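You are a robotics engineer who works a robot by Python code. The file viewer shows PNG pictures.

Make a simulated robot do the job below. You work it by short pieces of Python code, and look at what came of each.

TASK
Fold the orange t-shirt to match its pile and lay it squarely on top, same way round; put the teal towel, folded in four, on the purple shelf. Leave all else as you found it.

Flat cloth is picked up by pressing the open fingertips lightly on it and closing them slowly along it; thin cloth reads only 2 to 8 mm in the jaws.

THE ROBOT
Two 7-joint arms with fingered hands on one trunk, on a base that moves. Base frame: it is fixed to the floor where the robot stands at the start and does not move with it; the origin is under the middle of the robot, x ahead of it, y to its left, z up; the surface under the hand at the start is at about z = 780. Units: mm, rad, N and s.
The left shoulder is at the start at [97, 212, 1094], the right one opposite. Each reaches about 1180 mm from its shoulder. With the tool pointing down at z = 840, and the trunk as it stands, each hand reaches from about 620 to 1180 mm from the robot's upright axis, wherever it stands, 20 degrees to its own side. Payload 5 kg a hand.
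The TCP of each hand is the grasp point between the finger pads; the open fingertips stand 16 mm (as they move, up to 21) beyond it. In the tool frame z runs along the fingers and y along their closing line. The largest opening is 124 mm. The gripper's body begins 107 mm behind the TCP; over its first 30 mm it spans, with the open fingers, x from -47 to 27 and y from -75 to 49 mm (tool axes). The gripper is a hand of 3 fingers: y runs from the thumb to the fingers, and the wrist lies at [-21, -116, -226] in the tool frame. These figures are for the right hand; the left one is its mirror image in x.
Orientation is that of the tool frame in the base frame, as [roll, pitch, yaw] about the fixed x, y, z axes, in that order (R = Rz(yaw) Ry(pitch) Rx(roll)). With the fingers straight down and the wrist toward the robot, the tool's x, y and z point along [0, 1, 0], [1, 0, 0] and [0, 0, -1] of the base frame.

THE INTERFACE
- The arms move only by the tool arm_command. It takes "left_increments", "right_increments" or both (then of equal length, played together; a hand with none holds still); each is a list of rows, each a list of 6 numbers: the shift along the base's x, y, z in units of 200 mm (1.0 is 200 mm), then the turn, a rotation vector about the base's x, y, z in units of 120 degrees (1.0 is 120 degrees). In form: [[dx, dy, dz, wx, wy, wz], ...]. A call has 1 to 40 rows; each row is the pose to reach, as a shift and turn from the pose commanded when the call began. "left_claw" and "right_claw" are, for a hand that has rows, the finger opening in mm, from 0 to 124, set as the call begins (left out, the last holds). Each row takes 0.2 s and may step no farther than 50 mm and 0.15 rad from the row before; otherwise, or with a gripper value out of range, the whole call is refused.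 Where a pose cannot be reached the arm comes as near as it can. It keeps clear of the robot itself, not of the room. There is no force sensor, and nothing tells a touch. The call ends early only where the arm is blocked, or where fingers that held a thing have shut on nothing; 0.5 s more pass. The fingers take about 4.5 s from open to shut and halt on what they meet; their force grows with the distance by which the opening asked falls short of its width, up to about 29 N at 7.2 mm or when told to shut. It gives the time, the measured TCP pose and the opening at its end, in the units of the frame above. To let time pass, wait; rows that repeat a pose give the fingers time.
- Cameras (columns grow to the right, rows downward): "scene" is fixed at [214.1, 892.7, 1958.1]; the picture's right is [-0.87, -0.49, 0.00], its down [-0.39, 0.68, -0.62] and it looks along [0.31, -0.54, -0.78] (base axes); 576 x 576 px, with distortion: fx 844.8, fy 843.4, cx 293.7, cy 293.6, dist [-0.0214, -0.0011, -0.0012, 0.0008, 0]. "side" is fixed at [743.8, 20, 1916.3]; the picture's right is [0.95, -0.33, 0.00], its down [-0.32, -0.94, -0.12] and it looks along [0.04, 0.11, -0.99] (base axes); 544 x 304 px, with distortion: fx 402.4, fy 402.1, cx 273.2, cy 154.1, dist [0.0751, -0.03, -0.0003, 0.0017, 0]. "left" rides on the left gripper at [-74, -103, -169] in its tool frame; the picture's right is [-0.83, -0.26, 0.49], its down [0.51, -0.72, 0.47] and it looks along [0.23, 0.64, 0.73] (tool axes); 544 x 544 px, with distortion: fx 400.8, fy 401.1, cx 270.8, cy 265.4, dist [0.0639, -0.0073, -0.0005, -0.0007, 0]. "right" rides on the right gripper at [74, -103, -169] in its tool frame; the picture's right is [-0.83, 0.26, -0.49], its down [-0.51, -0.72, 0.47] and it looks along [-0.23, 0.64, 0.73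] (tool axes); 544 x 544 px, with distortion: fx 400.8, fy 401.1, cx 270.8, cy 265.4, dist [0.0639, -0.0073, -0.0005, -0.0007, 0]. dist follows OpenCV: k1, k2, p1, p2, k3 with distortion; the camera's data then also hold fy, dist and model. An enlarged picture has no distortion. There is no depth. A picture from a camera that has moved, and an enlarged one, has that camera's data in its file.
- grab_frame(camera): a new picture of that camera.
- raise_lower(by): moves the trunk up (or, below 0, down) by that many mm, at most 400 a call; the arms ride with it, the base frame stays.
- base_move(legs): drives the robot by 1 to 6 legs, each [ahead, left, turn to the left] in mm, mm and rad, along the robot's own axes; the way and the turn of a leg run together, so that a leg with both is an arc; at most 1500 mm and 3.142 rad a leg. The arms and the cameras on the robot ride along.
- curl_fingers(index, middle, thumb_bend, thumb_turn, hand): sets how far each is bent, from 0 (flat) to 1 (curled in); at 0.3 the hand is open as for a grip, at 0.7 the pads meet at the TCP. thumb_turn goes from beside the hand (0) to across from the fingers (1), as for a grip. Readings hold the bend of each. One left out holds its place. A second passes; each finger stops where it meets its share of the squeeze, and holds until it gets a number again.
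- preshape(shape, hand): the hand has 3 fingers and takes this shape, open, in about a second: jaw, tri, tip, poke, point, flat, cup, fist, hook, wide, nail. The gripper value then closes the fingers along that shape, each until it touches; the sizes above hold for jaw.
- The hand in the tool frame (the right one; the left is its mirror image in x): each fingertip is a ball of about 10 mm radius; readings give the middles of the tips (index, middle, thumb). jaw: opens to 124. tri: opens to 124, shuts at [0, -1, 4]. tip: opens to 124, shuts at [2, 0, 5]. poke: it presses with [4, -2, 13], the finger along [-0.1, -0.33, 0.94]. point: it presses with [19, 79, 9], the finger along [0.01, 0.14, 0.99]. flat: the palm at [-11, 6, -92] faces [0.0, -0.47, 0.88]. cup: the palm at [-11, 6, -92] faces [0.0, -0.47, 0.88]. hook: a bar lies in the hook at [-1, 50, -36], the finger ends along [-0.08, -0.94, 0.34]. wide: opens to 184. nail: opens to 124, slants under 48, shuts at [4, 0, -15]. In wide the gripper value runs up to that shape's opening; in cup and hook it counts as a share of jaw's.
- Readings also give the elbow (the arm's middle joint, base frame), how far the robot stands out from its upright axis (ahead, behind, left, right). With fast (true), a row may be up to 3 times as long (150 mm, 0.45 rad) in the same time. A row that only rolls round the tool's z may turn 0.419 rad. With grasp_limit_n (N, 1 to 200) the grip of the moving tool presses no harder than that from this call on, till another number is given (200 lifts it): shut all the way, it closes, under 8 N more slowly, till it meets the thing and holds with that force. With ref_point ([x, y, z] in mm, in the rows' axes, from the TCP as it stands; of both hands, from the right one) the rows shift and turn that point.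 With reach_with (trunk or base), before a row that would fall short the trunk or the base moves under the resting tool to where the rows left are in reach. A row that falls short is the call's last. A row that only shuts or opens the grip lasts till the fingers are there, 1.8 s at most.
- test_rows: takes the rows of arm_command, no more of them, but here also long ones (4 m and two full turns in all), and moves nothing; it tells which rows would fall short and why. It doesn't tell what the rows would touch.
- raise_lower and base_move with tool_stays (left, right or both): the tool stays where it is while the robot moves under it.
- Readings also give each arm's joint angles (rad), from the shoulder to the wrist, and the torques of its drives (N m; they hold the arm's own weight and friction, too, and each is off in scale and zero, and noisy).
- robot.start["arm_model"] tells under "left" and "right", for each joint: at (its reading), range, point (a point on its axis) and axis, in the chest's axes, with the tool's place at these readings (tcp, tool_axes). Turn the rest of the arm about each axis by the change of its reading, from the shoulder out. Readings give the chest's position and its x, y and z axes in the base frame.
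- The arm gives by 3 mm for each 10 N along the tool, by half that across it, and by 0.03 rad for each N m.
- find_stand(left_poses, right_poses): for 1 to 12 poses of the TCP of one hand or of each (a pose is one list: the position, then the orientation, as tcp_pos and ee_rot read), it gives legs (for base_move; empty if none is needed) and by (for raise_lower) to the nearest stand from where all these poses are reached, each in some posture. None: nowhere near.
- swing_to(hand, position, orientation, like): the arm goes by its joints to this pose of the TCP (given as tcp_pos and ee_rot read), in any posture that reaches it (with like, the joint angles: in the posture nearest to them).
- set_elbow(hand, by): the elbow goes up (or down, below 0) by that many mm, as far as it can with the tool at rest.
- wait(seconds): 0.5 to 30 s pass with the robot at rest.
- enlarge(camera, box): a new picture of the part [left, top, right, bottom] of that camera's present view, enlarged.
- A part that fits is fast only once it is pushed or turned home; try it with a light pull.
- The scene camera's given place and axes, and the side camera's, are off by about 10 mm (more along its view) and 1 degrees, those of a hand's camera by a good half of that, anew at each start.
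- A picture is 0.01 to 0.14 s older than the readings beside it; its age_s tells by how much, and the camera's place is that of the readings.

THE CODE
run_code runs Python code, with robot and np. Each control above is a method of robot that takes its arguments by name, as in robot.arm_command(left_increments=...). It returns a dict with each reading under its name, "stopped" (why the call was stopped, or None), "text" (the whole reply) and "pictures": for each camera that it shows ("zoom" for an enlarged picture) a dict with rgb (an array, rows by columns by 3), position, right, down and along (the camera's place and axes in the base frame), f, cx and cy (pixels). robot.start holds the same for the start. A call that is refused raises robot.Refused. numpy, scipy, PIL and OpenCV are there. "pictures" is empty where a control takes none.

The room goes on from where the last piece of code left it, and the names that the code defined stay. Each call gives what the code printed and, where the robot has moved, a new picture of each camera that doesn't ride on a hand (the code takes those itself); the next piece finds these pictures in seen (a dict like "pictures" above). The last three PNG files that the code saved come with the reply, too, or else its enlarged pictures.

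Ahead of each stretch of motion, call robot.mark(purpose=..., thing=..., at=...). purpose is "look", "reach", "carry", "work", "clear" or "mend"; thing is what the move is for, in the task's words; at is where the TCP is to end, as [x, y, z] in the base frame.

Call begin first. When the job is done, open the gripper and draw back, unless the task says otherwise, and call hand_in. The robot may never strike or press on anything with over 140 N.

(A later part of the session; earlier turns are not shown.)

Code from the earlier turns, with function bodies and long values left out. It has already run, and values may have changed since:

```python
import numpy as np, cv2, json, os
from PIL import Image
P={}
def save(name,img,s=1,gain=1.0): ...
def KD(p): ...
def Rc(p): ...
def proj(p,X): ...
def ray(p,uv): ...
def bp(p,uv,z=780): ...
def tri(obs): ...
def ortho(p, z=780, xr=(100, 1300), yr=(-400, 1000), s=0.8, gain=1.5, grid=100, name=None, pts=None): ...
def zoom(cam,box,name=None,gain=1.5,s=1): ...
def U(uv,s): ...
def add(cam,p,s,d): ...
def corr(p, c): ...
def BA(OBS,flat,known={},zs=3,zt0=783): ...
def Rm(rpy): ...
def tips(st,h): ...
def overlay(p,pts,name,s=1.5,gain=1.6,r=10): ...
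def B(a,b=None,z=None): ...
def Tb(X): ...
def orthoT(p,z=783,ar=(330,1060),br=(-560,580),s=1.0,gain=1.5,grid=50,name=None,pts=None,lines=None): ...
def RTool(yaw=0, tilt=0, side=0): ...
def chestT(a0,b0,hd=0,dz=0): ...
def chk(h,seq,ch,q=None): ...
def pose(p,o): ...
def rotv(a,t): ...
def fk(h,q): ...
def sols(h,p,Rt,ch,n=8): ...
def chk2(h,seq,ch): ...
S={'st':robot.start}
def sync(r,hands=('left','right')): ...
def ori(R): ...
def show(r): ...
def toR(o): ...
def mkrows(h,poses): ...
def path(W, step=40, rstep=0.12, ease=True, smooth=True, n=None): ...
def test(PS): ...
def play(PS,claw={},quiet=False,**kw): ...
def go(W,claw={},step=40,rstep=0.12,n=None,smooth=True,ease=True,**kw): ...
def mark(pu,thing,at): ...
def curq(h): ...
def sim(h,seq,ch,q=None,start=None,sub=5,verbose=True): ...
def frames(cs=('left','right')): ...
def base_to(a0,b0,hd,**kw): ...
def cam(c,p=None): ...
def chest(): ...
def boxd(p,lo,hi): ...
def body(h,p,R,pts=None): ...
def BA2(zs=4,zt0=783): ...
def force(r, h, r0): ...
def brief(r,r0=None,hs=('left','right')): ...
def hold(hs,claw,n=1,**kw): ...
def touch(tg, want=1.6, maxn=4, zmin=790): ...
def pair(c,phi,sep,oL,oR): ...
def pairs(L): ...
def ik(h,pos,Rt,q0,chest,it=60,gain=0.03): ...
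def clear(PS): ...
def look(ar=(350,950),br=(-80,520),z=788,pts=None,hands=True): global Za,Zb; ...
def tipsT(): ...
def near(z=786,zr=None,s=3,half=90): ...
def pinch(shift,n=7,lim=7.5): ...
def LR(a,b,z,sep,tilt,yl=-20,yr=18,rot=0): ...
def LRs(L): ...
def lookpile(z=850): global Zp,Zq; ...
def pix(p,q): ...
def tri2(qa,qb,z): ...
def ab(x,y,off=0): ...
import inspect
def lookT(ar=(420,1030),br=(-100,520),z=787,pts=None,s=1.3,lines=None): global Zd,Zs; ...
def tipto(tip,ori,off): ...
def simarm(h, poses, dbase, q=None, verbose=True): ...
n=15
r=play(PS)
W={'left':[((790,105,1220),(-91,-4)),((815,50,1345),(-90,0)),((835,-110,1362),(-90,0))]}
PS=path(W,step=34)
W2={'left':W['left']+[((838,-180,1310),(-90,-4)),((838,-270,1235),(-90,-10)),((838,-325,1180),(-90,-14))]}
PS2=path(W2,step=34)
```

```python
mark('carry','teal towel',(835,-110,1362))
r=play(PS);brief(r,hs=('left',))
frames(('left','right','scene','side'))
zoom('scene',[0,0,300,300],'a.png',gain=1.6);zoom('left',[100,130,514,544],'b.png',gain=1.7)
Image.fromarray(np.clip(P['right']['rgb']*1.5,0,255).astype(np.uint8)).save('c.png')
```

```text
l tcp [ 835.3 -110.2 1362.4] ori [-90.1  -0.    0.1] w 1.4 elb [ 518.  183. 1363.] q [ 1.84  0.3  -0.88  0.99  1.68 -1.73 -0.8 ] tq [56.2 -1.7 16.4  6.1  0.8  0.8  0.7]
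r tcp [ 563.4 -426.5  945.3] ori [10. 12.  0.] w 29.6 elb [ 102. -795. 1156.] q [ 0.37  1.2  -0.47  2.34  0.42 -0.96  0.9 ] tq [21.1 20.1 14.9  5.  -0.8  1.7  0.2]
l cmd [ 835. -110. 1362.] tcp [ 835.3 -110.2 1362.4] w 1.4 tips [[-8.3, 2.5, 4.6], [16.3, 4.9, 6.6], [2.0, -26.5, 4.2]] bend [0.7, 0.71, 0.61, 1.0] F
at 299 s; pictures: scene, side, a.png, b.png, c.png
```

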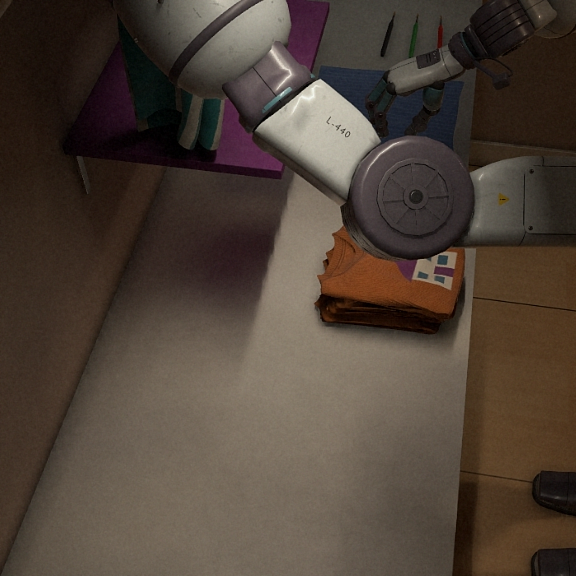

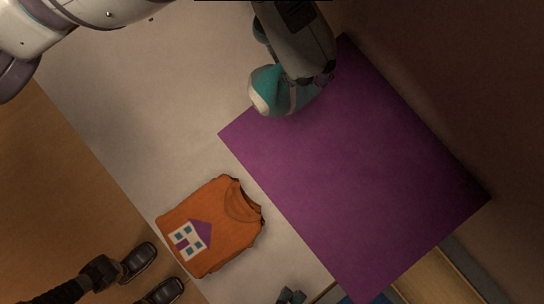

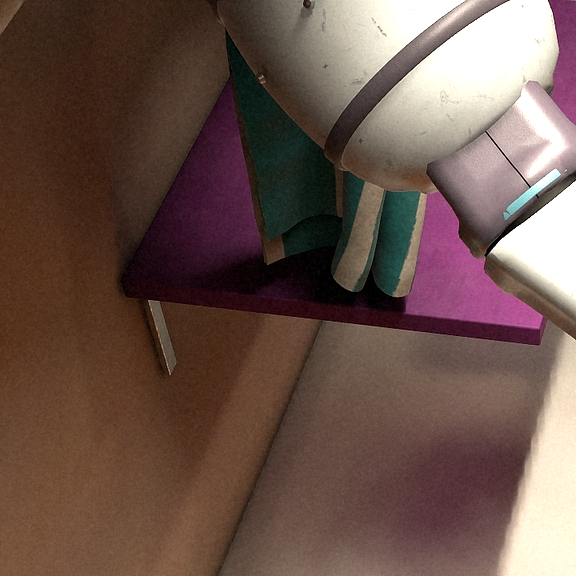

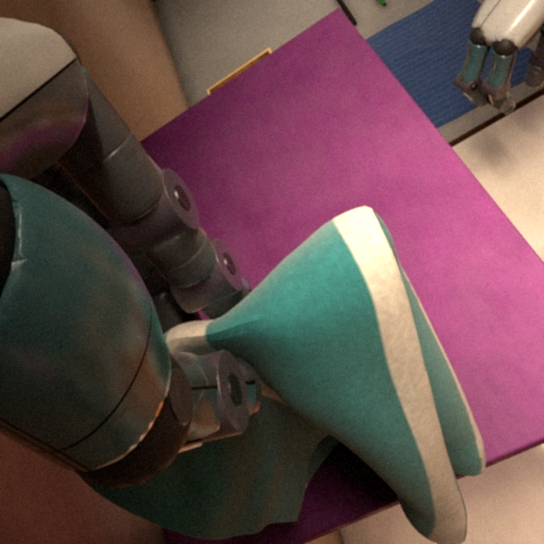

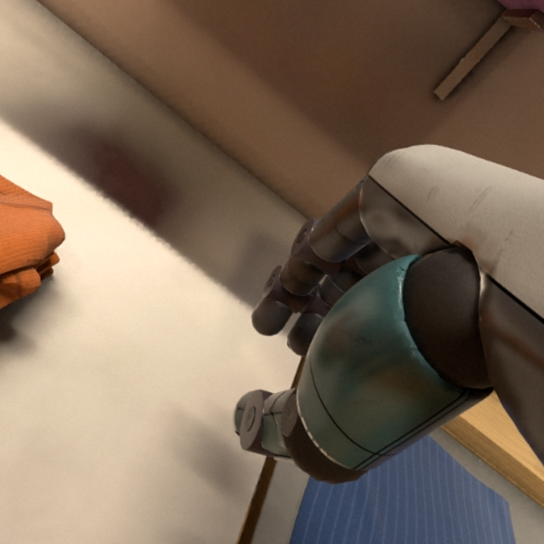

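```python
Z=zoom('scene',[110,60,250,180],'a.png',gain=3)
Zl=zoom('left',[0,200,544,544],'b.png',gain=2.2)
Zd=zoom('side',[220,20,360,140],'c.png',gain=2.5)
cs=cam('scene')
for uv in [(139.6,136.5),(160,129),(176,128),(205.7,153.6),(179.7,151)]:
    print(uv,[Tb(bp(cs,uv,z)).round(0) for z in (1175,1195)])
```

```text
(139.6, 136.5) [array([[ 902.,  -83., 1175.]]), array([[ 892.,  -61., 1195.]])]
(160, 129) [array([[ 878., -103., 1175.]]), array([[ 869.,  -80., 1195.]])]
(176, 128) [array([[ 856., -108., 1175.]]), array([[ 848.,  -86., 1195.]])]
(205.7, 153.6) [array([[ 802.,  -63., 1175.]]), array([[ 794.,  -42., 1195.]])]
(179.7, 151) [array([[ 838.,  -62., 1175.]]), array([[ 830.,  -41., 1195.]])]
at 302 s; pictures: a.png, b.png, c.png
```

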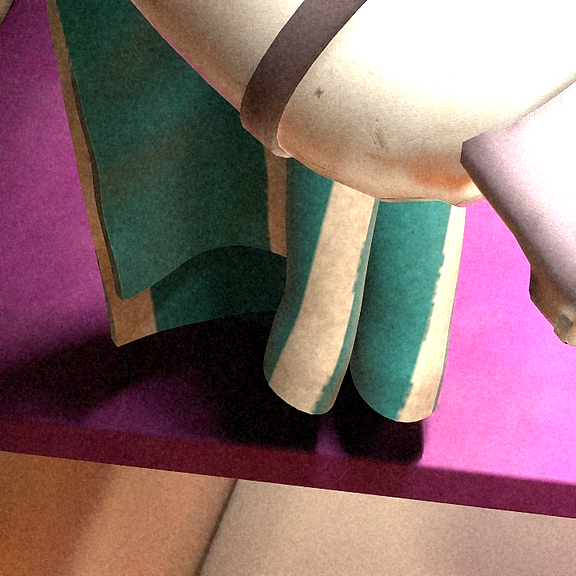

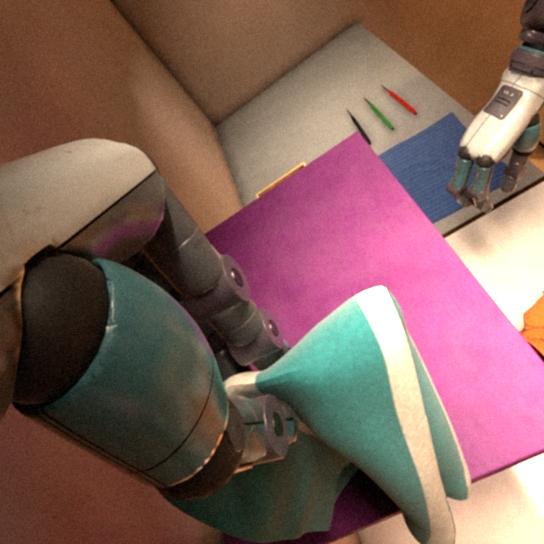

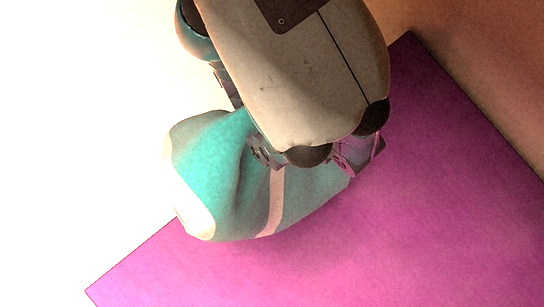

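```python
W={'left':[((838,-150,1338),(-80,-3)),((840,-225,1312),(-72,-8)),((842,-272,1280),(-72,-12)),((843,-308,1240),(-77,-16)),((844,-332,1197),(-86,-19))]}
PS=path(W,step=20,rstep=0.08);clear(PS)
print(robot.test_rows(left_increments=mkrows('left',PS['left']))['text'][:100])
mark('carry','teal towel',(844,-332,1197))
r=play(PS);brief(r,hs=('left',))
def lookS(z=1160):
    frames(('left','right','scene','side'))
    Zs=zoom('scene',[50,0,340,190],'a.png',gain=1.8);Zd=zoom('side',[210,20,500,304],None)
    a=orthoT(cam('side',Zd),z=z,ar=(660,1030),br=(-520,-40),s=1.6,gain=1.8);b=orthoT(cam('scene',Zs),z=z,ar=(660,1030),br=(-520,-40),s=1.6,gain=1.8)
    Image.fromarray(np.hstack([a,b])).save('c.png')
    Image.fromarray(cv2.resize(np.clip(P['left']['rgb']*1.7,0,255).astype(np.uint8),None,fx=1.4,fy=1.4)).save('b.png')
lookS()
```

```text
left rows 18 ikerr 0 margin 0.28 shelf 28 @ 17 shelf2 339 wall 78 elb [ 523.  -23. 1366.]
arms apart 270 @ 17
every row is in reach
left fingertips at the last pose, as now bent (base frame): [[900.0, -25.0, 11
l tcp [ 844.3 -332.6 1197.2] ori [-86.  -19.    0.2] w 0.3 elb [ 522.  -19. 1378.] q [ 1.91 -0.11 -1.38  0.66  1.67 -1.5  -0.73] tq [57.1 -0.  14.6  1.7  0.1  0.4  0.7]
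r tcp [ 563.7 -426.8  945.3] ori [10. 12.  0.] w 29.6 elb [ 102. -795. 1156.] q [ 0.37  1.2  -0.47  2.34  0.42 -0.96  0.9 ] tq [24.6 22.2 15.2  5.4 -0.8  1.7  0.1]
l cmd [ 844. -332. 1197.] tcp [ 844.3 -332.6 1197.2] w 0.3 tips [[-8.2, 1.0, 3.6], [16.1, 3.5, 4.7], [3.0, -27.3, 3.1]] bend [0.71, 0.71, 0.62, 1.0] F
at 306 s; pictures: scene, side, a.png, c.png, b.png
```

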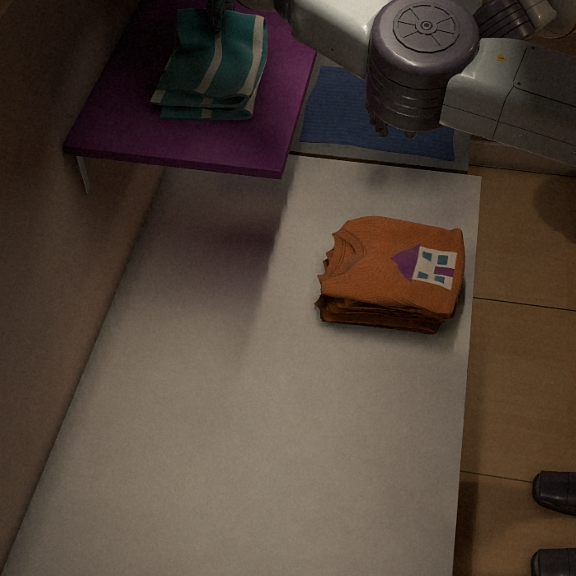

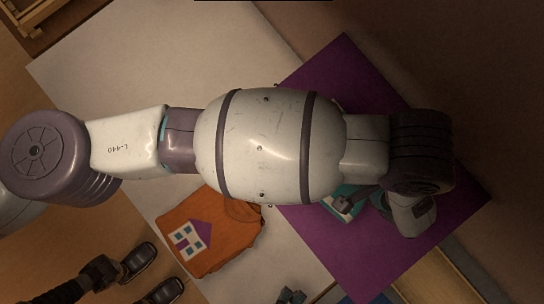

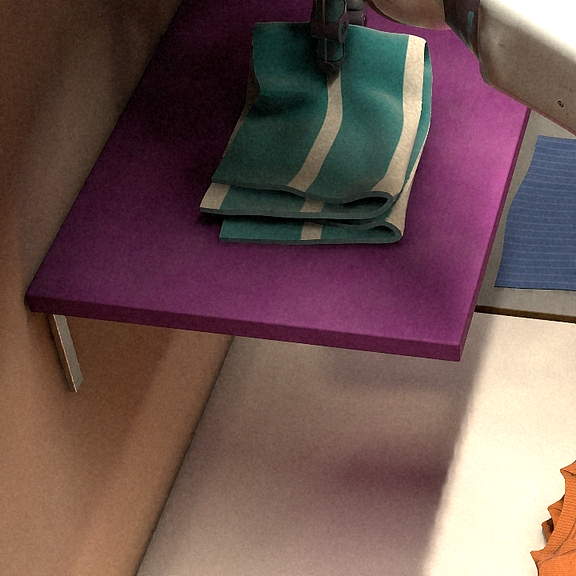

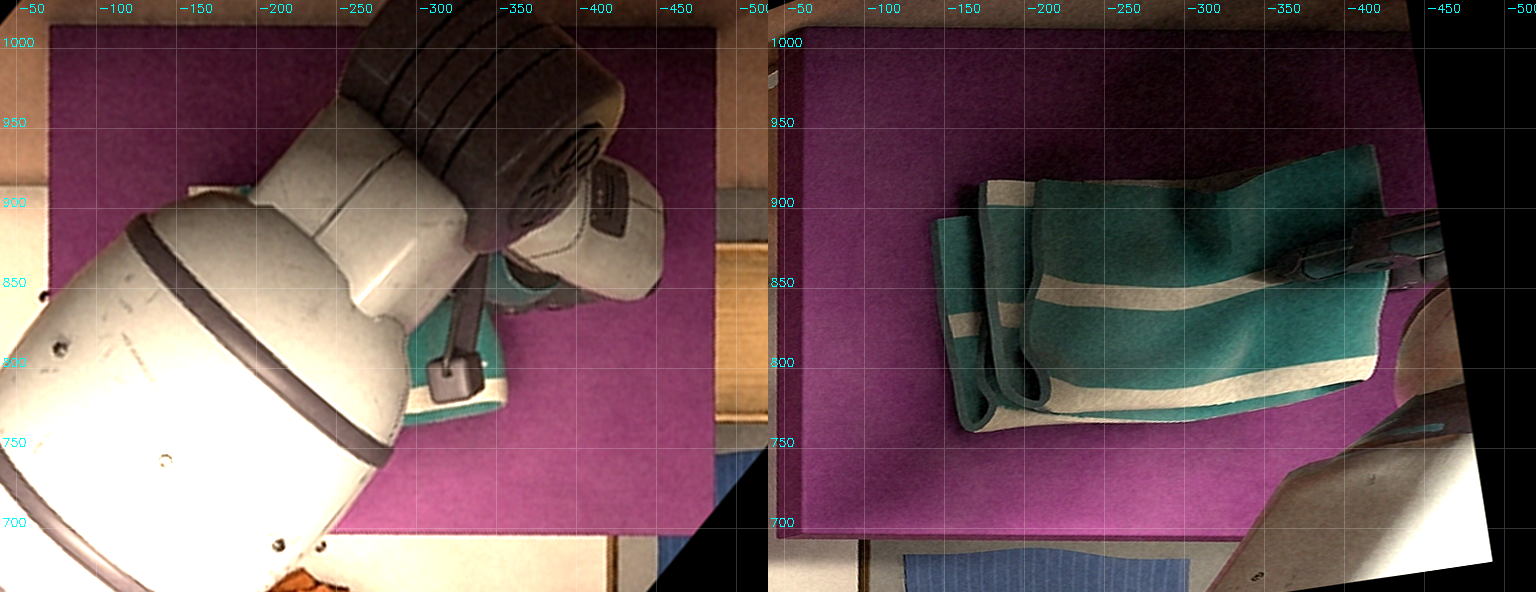

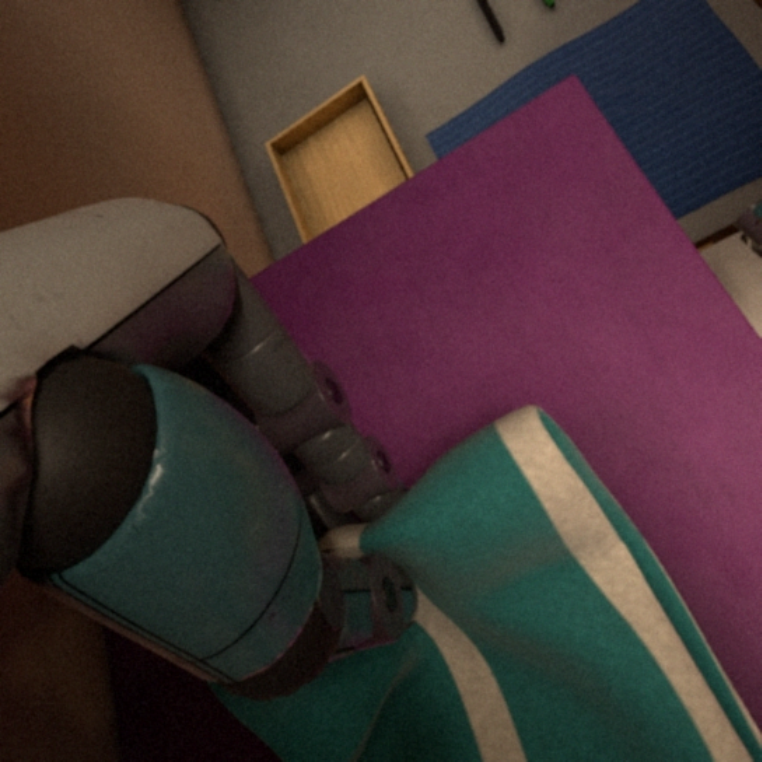

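```python
mark('carry','teal towel',(845,-345,1172))
r=go({'left':[((845,-345,1172),(-86,-19))]},step=9,quiet=True);brief(r,hs=('left',))
mark('clear','teal towel',(845,-365,1235))
PS=path({'left':[((845,-351,1175),(-86,-13)),((845,-359,1183),(-86,-8))]},n=8)
r=play(PS,{'left':58},quiet=True);brief(r,hs=('left',))
r=go({'left':[((843,-366,1235),(-84,-6))]},step=18,quiet=True)
lookS()
```

```text
l cmd [ 845. -345. 1172.] tcp [ 845.2 -345.3 1172. ] w 0.3 tips [[-8.2, 1.0, 3.6], [16.1, 3.5, 4.7], [3.0, -27.3, 3.1]] bend [0.71, 0.71, 0.62, 1.0] F 
l cmd [ 845. -359. 1183.] tcp [ 844.7 -359.3 1183.1] w 58.1 tips [[-8.7, 38.3, 4.9], [15.7, 39.1, 5.7], [0.3, -39.8, 3.8]] bend [0.51, 0.51, 0.51, 1.0] F
at 311 s; pictures: scene, side, a.png, c.png, b.png
```

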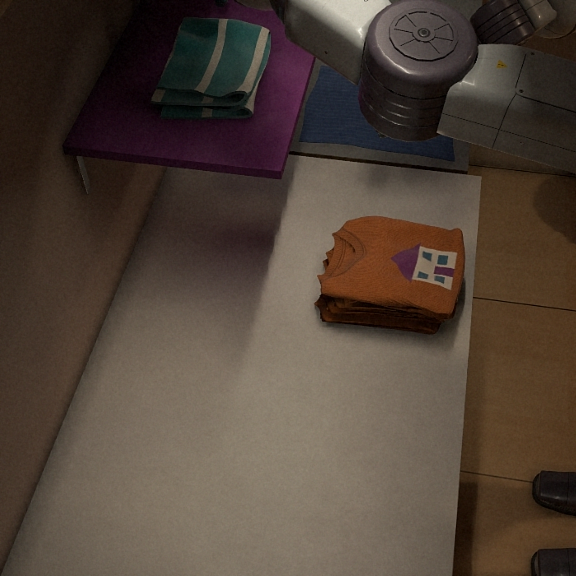

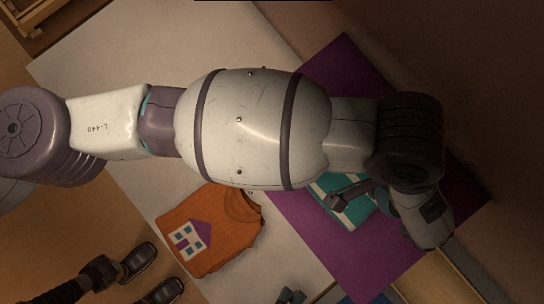

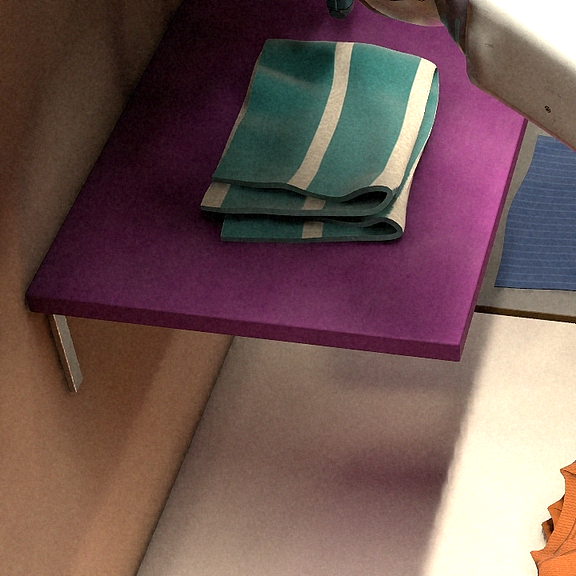

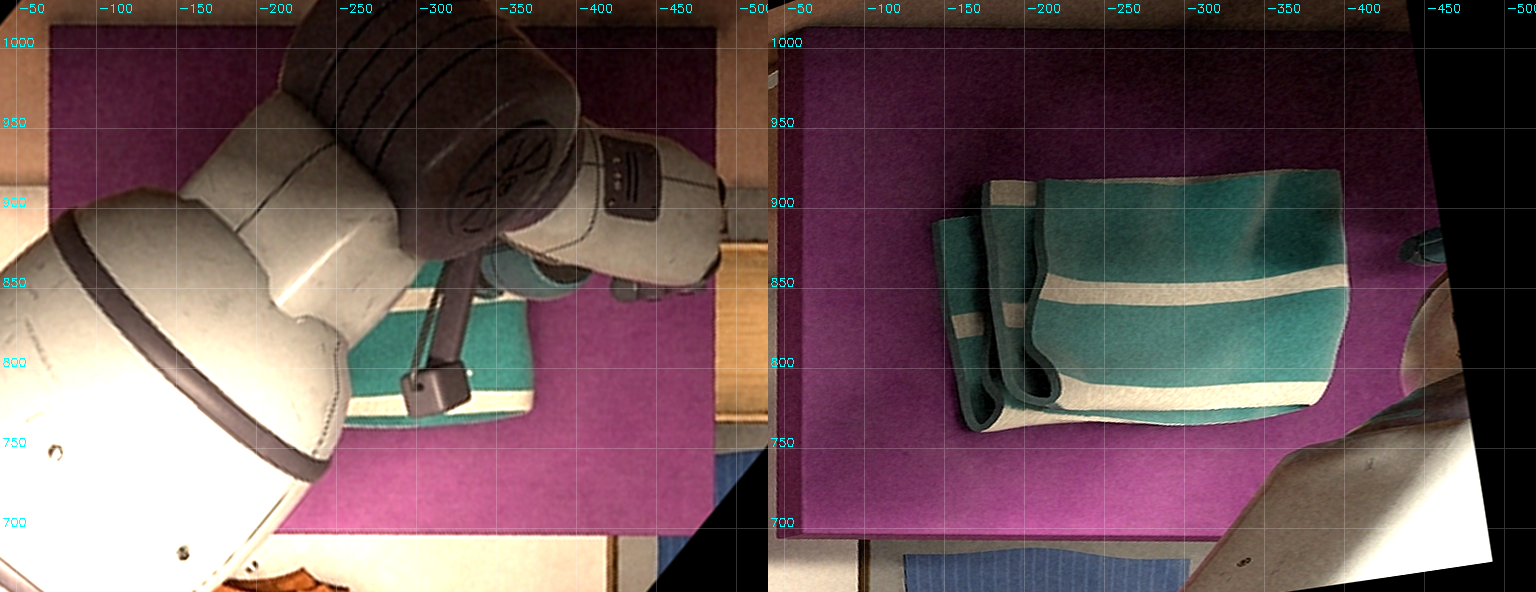

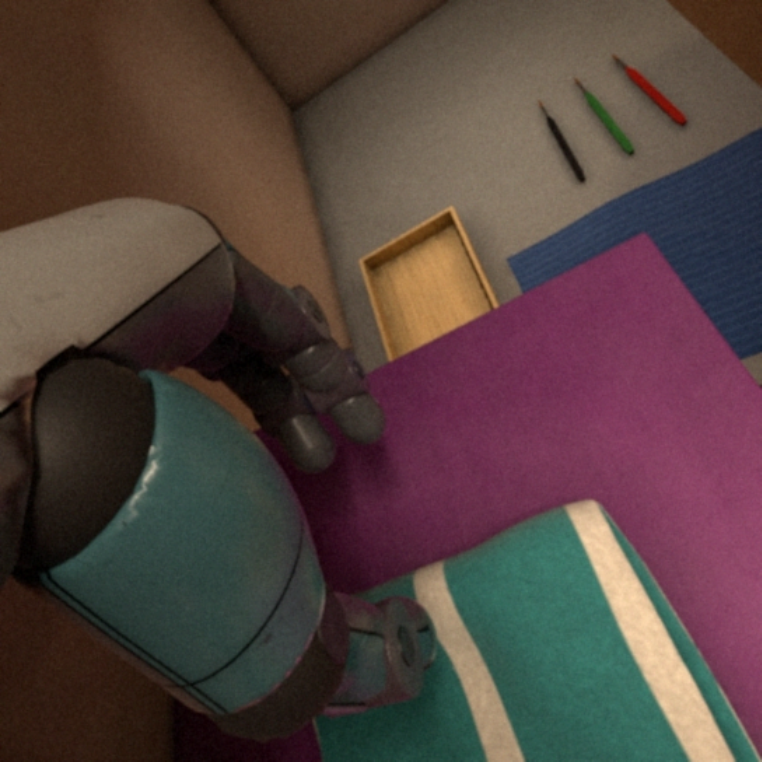

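```python
W={'left':[((790,-240,1262),(-70,4)),((710,-20,1240),(-42,16)),((660,150,1130),(-20,24))]}
PS=path(W,step=42);clear(PS)
print(robot.test_rows(left_increments=mkrows('left',PS['left']))['text'][:100])
```

```text
left rows 17 ikerr 0 margin 0.27 shelf 71 @ 0 shelf2 250 wall 95 elb [ 157.  537. 1318.]
arms apart 287 @ 0
every row is in reach
left fingertips at the last pose, as now bent (base frame): [[605.0, 359.0, 11
at 311 s; pictures: scene, side
```

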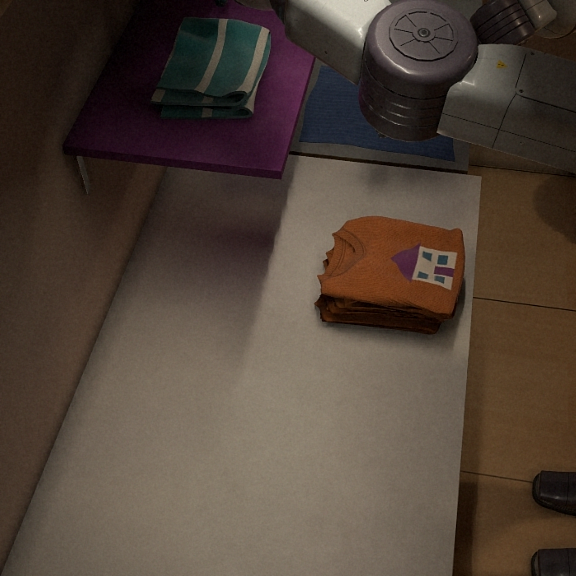

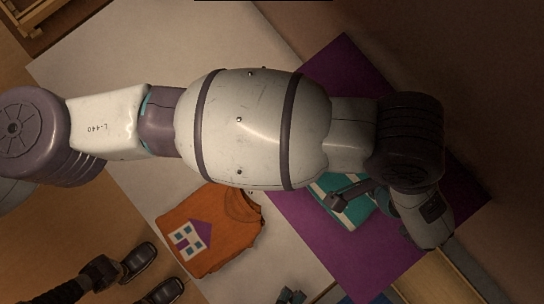

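```python
mark('clear','teal towel',(660,150,1130))
r=play(PS)
frames(('left','right','scene','side'))
Zd=zoom('side',[210,20,500,304],None)
a=orthoT(cam('side',Zd),z=1168,ar=(660,1030),br=(-520,-40),s=1.7,gain=1.9)
Zp=zoom('side',[130,150,290,304],None)
b=orthoT(cam('side',Zp),z=872,ar=(360,730),br=(-380,10),s=1.7,gain=1.5)
Image.fromarray(np.hstack([a,b])).save('a.png')
zoom('scene',[290,180,490,360],'b.png',gain=1.7)
st=robot.start['pictures']
Image.fromarray(np.hstack([np.clip(x['rgb']*1.5,0,255).astype(np.uint8) for x in (st['scene'],P['scene'])])).save('c.png')
```

```text
l tcp [ 659.5  149.4 1129.9] ori [-19.9  23.9  -0.3] w 58.1 elb [ 157.  538. 1318.] q [ 1.58  1.42 -1.42  2.25  0.74 -0.64  0.88] tq [26.3  5.7 22.  -0.4 -1.3  0.9  0.8]
r tcp [ 563.3 -426.7  945.4] ori [10. 12.  0.] w 29.6 elb [ 101. -794. 1156.] q [ 0.37  1.2  -0.47  2.34  0.42 -0.96  0.9 ] tq [24.4 19.6 15.8  3.4 -0.9  1.6  0.3]
at 315 s; pictures: scene, side, a.png, b.png, c.png
```

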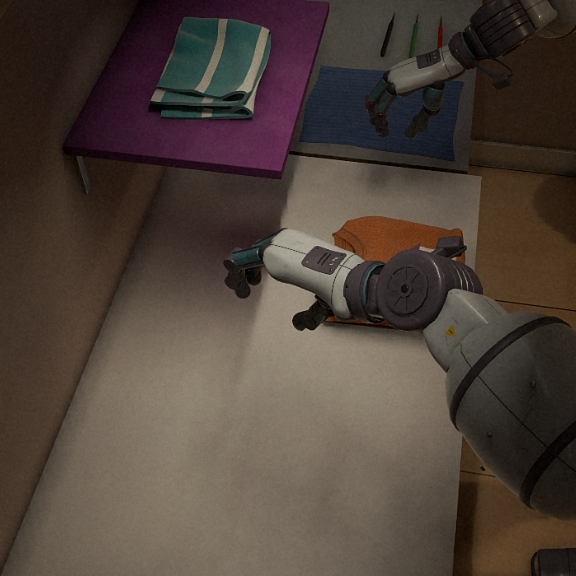

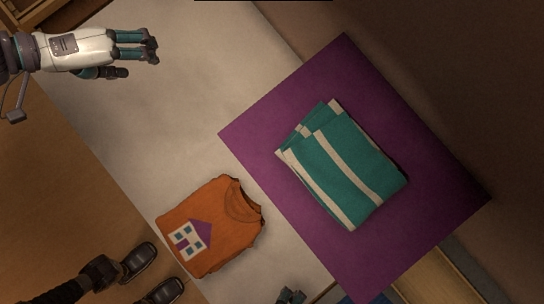

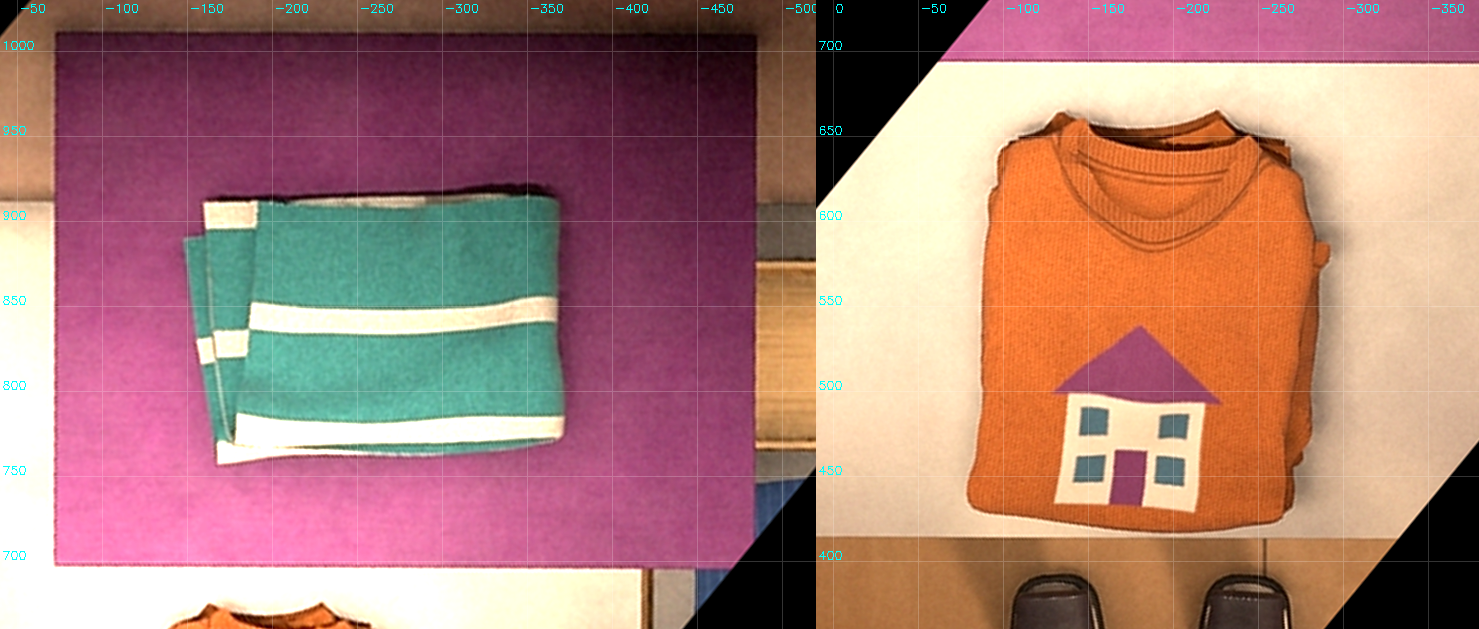

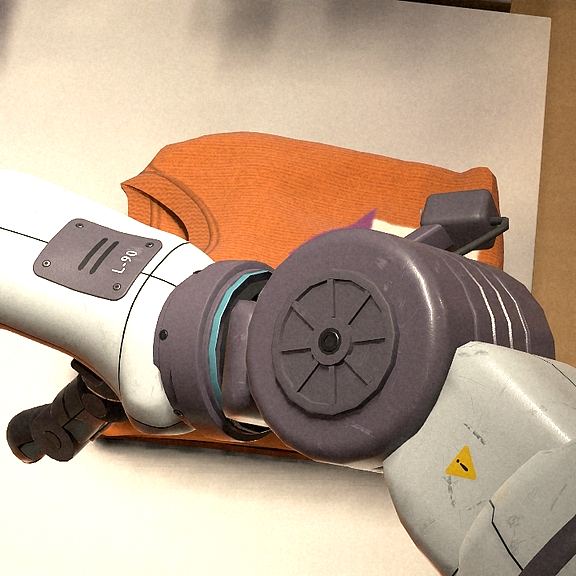

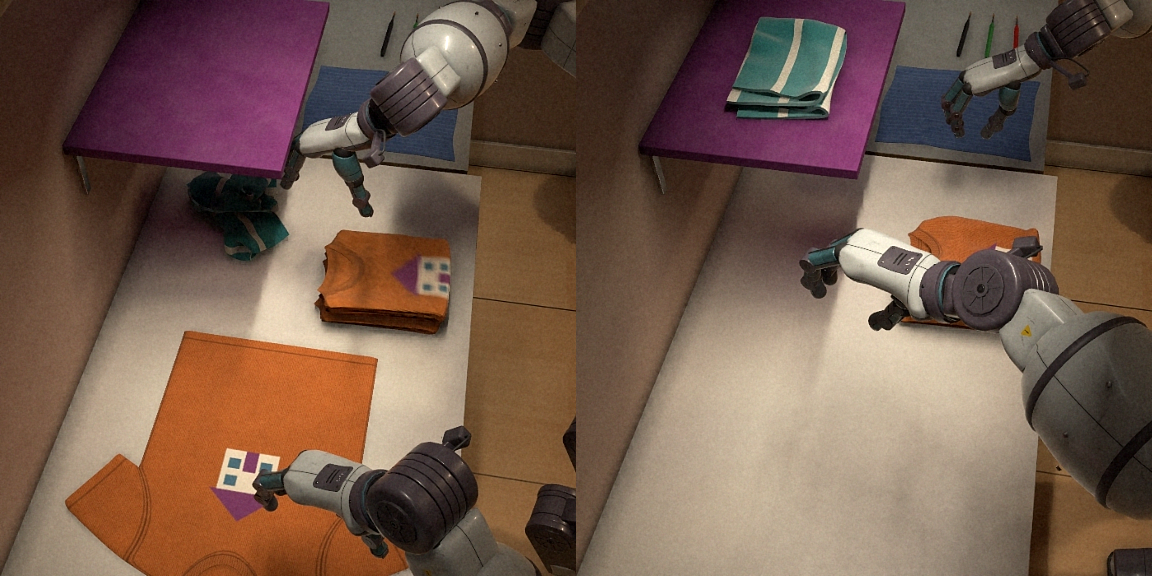

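```python
Zs=zoom('scene',[140,5,280,135],'a.png',gain=2.2)
Zd=zoom('side',[265,85,420,240],'b.png',gain=2.0)
Zl=zoom('left',[300,0,544,240],'c.png',gain=2.0)
```

```text
at 315 s; pictures: a.png, b.png, c.png
```

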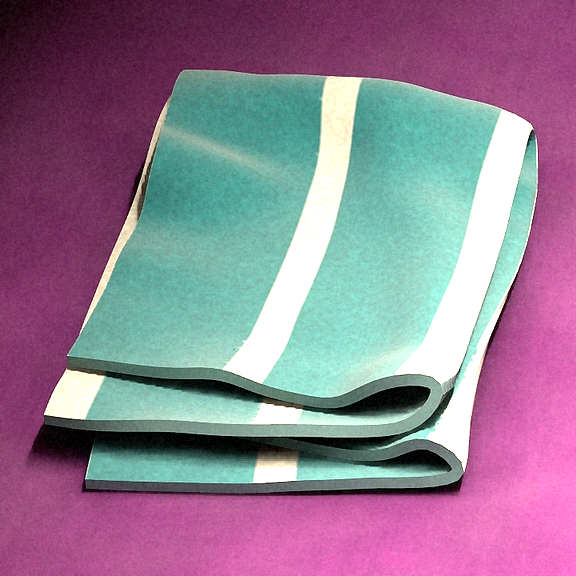

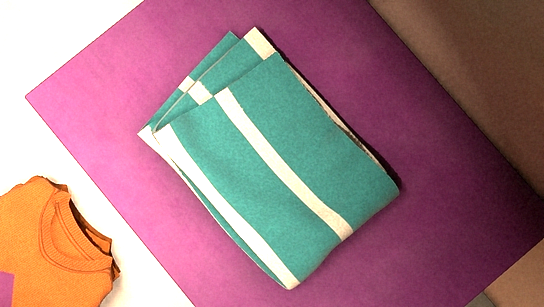

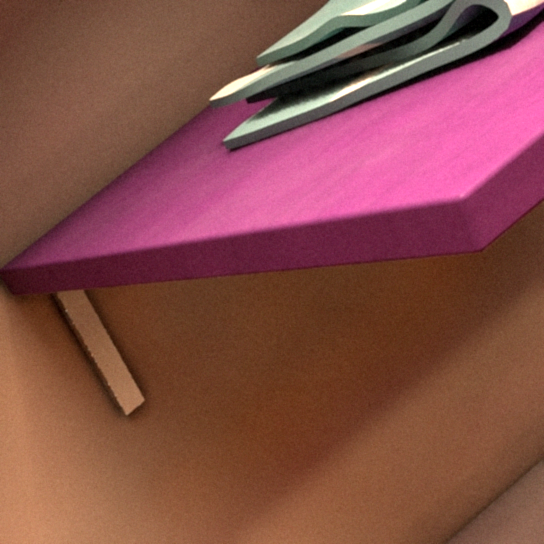

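```python
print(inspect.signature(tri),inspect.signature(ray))
cS,cD,cL=cam('scene',Zs),cam('side',Zd),cam('left',Zl)
def tri2(obs):
    A=np.zeros((3,3));b=np.zeros(3)
    for c,uv in obs:
        o=np.array(c['position'],float);p=np.ravel(bp(c,uv,1160));d=p-o;d/=np.linalg.norm(d);M=np.eye(3)-np.outer(d,d);A+=M;b+=M@o
    return Tb(np.linalg.solve(A,b))
for n,(s_,d_,l_) in {'L1':((85,480),(231,31),(223,142)),'L3':((45,418),(256,27),(209,100)),'L4':((67,356),(277,52),(257,57))}.items():
    print(n,tri2([(cS,s_),(cD,d_)]).round(0),tri2([(cS,s_),(cD,d_),(cL,l_)]).round(0),tri2([(cD,d_),(cL,l_)]).round(0))
o=Tb(np.array(cL['position'],float));print(o)
for nm,uv in (('L1',(223,142)),('L2',(246,97)),('L3',(209,100)),('L4',(257,57))):
    p=Tb(np.ravel(bp(cL,uv,1160)));d=p-o
    print(nm,[ (o+d*(a_-o[0])/d[0]).round(0) for a_ in (890,900,912)])
```

```text
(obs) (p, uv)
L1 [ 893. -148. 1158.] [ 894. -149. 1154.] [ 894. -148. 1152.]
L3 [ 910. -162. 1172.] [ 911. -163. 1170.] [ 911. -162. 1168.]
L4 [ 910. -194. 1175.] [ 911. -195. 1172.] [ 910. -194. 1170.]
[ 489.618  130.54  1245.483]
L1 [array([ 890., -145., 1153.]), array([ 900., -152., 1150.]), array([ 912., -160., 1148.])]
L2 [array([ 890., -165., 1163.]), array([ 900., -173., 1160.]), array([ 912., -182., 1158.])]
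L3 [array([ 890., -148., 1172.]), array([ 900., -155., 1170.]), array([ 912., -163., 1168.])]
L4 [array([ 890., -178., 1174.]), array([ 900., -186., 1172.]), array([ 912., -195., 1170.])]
at 315 s; pictures: none, as the robot has not moved
```

```python
oT=(-90,2,6)
W={'left':[((715,30,1235),(-42,16,0)),((810,-110,1245),(-70,8,3)),((882,-186,1208),oT)]}
PS=path(W,step=42);clear(PS)
print(robot.test_rows(left_increments=mkrows('left',PS['left']))['text'][:100])
R=RTool(*oT)
for t in ([-8,40,5],[16,40,5],[0,-40,3.8]): print((np.array([882,-186,1208])+R@np.array(t)).round(1))
```

```text
left rows 14 ikerr 0 margin 0.28 shelf 39 @ 13 shelf2 246 wall 60 elb [ 519.  180. 1348.]
arms apart 368 @ 13
every row is in reach
left fingertips at the last pose, as now bent (base frame): [[897.0, 90.0, 120
[ 874.4 -226.2 1203.6]
[ 898.3 -226.2 1206.1]
[ 882.5 -146.2 1202.8]
at 315 s; pictures: scene, side
```

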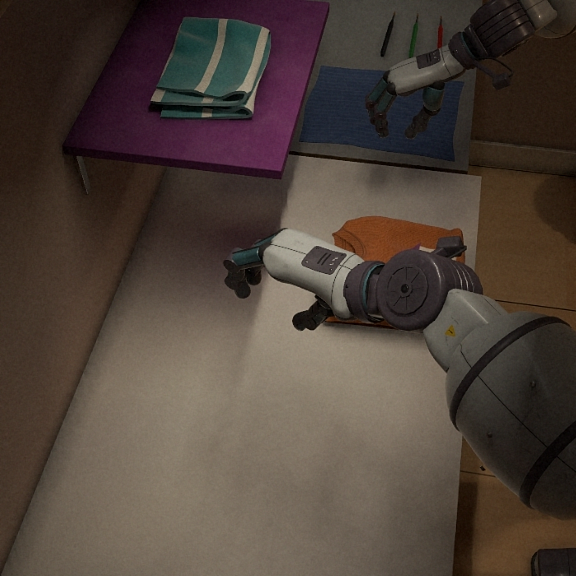

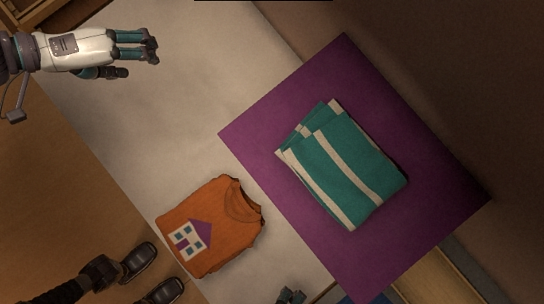

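```python
mark('mend','teal towel',(882,-186,1208))
r=play(PS,{'left':60})
def lookE():
    frames(('left','right','scene','side'))
    zoom('scene',[130,10,280,150],'a.png',gain=2.4);zoom('left',[150,180,470,500],'b.png',gain=2.0)
lookE()
orthoT(cam('left'),z=1163,ar=(790,950),br=(-280,-100),s=3.5,pts=Tb(tips(S['st'],'left')),grid=20,gain=2,name='c.png');
```

```text
l tcp [ 881.8 -185.9 1208.4] ori [-90.    2.    6.2] w 59.5 elb [ 519.  183. 1353.] q [ 1.86  0.31 -1.36  1.    1.94 -1.25 -0.96] tq [56.9 -2.6 20.   1.8  0.7  0.8  0.7]
r tcp [ 563.2 -426.2  945.6] ori [10. 12.  0.] w 29.6 elb [ 102. -794. 1156.] q [ 0.37  1.2  -0.47  2.34  0.42 -0.96  0.9 ] tq [22.  20.2 14.3  4.9 -1.   1.6  0.2]
at 318 s; pictures: scene, side, a.png, b.png, c.png
```

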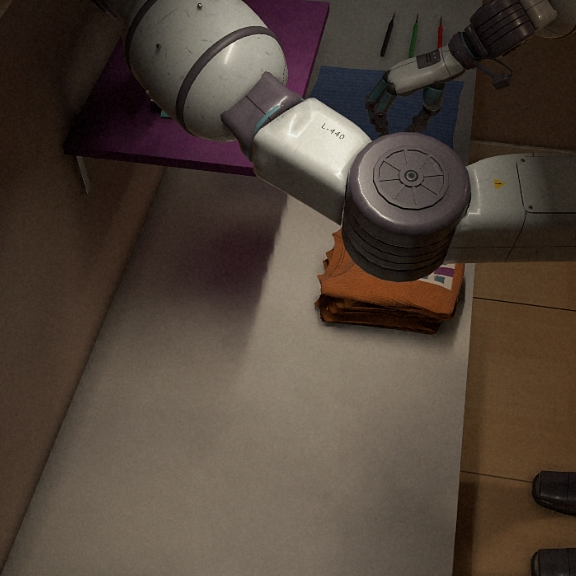

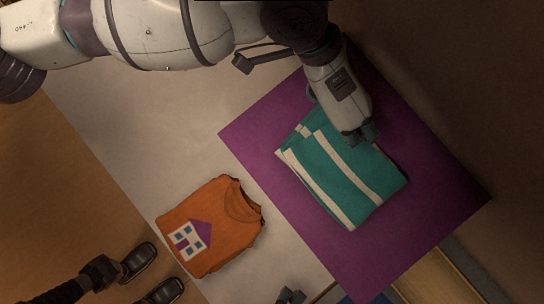

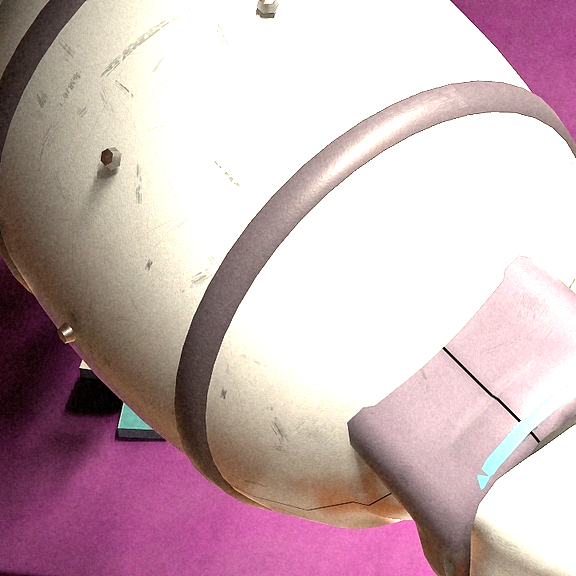

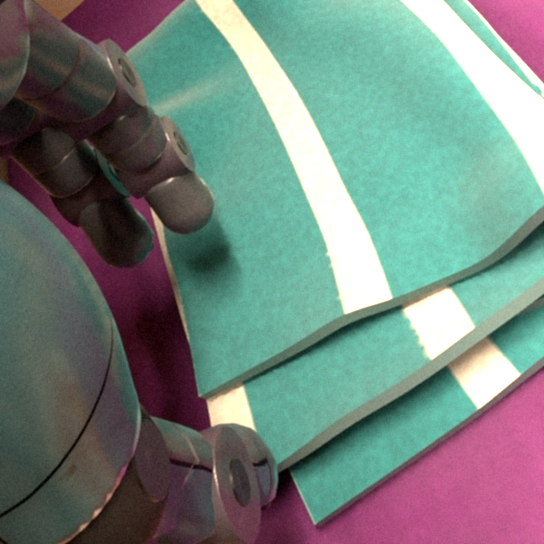

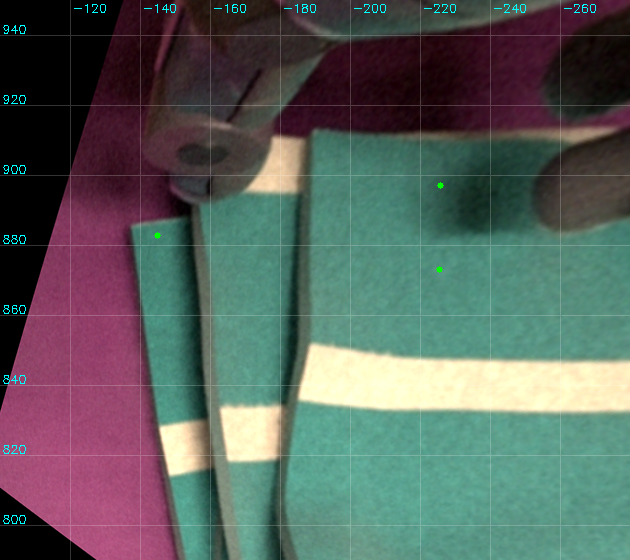

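```python
mark('mend','teal towel',(881,-180,1170))
go({'left':[((881,-180,1182),oT)]},step=12,quiet=True)
r=touch({'left':((881,-180,1171),oT)},want=1.3,zmin=1160,maxn=5)
brief(r,hs=('left',));print(Tb(tips(r,'left')))
lookE()
```

```text
{'left': (np.float64(1171.0), np.float64(1171.7))}
{'left': (np.float64(1170.4), np.float64(1171.5))}
l cmd [ 881.  -180.  1170.4] tcp [ 880.5 -180.1 1171.5] w 59.8 tips [[-9.0, 39.5, 4.9], [15.0, 39.8, 5.1], [0.5, -41.1, 3.0]] bend [0.51, 0.51, 0.51, 1.0] F 
[[ 871.978 -219.73  1167.098]
 [ 895.858 -220.033 1169.498]
 [ 881.52  -139.113 1167.079]]
at 321 s; pictures: scene, side, a.png, b.png
```

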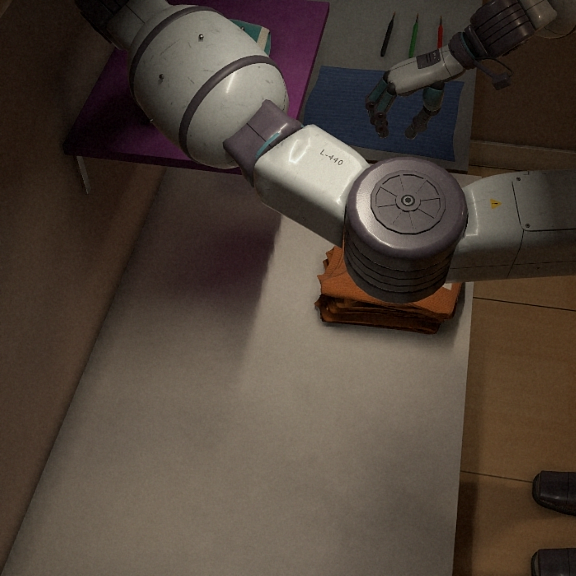

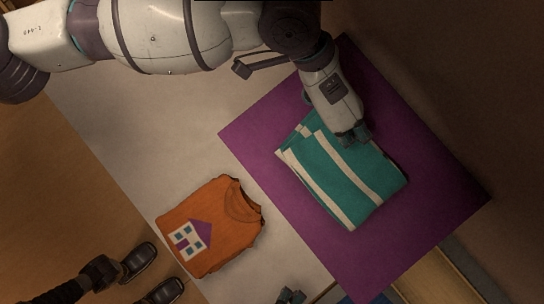

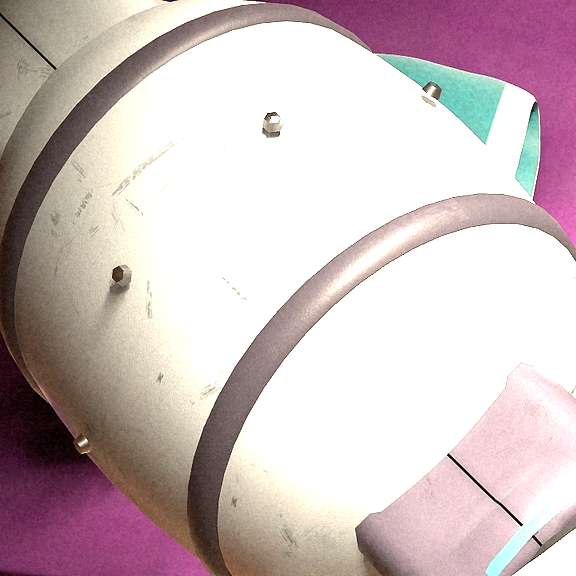

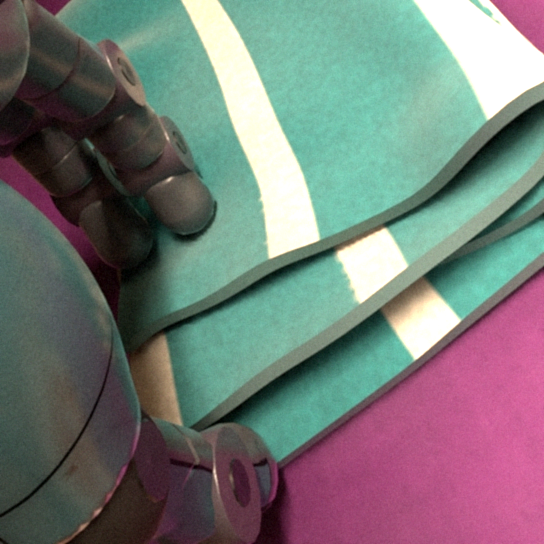

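```python
n=15;PS=[]
for u in np.arange(1,n+1)/n:
    t=2+2.6*min(1,u*6)+3.5*u; yf=39.5-36*u
    PS.append((np.array([881,-180-29*u,1170.4+1.38-yf*np.sin(np.radians(t))]),RTool(-90,t,6)))
PS={'left':PS}
mark('mend','teal towel',(881,-209,1171))
r=play(PS,{'left':0},quiet=True,grasp_limit_n=7.5)
brief(r,hs=('left',));print(Tb(tips(r,'left')))
frames(('left','right','scene','side'));zoom('left',[150,180,470,500],'b.png',gain=2.0);zoom('side',[265,85,420,240],'a.png',gain=2.0)
```

```text
l cmd [ 881.  -209.  1171.3] tcp [ 880.9 -208.4 1172.5] w 2.4 tips [[-7.4, 8.8, 5.5], [16.0, 7.8, 4.3], [0.2, -19.2, 3.6]] bend [0.7, 0.71, 0.67, 1.0] F 
[[ 874.017 -217.925 1167.535]
 [ 897.177 -216.739 1171.03 ]
 [ 881.756 -189.926 1166.3  ]]
at 325 s; pictures: scene, side, b.png, a.png
```

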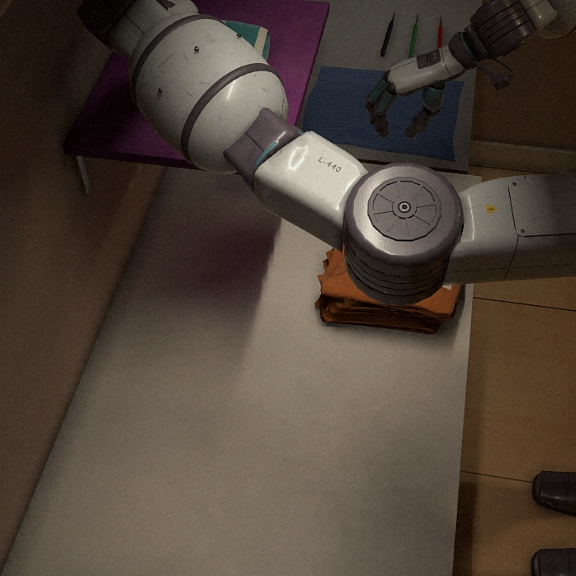

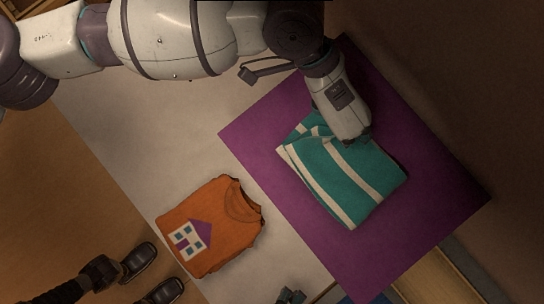

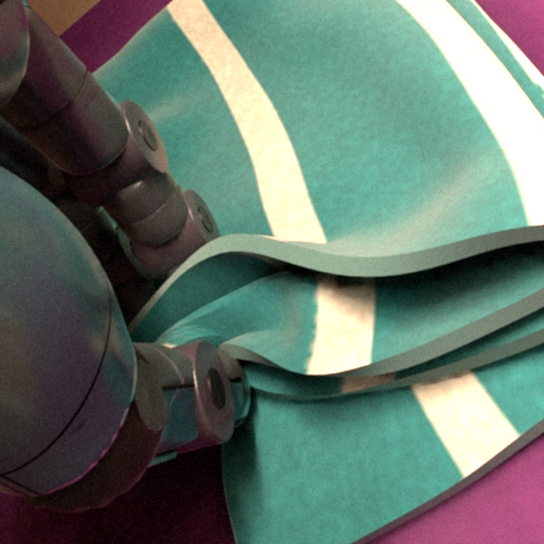

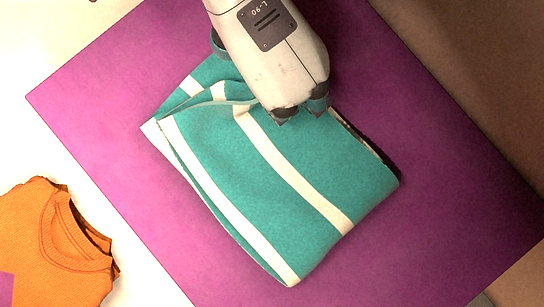

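```python
mark('mend','teal towel',(874,-185,1182))
r=go({'left':[((880,-206,1185),(-90,8,6)),((874,-185,1183),(-90,5,6))]},step=7,quiet=True)
brief(r,hs=('left',))
frames(('left','right','scene','side'));zoom('left',[150,180,470,500],'b.png',gain=2.0)
Zd=zoom('side',[265,85,420,240],None)
orthoT(cam('side',Zd),z=1165,ar=(720,960),br=(-410,-100),s=2.5,gain=2,name='a.png');
```

```text
l cmd [ 874. -185. 1183.] tcp [ 874.7 -185.3 1182.8] w 2.4 tips [[-8.9, 9.5, 5.4], [16.0, 7.8, 4.3], [0.2, -19.2, 3.6]] bend [0.7, 0.71, 0.66, 1.0] F
at 326 s; pictures: scene, side, b.png, a.png
```

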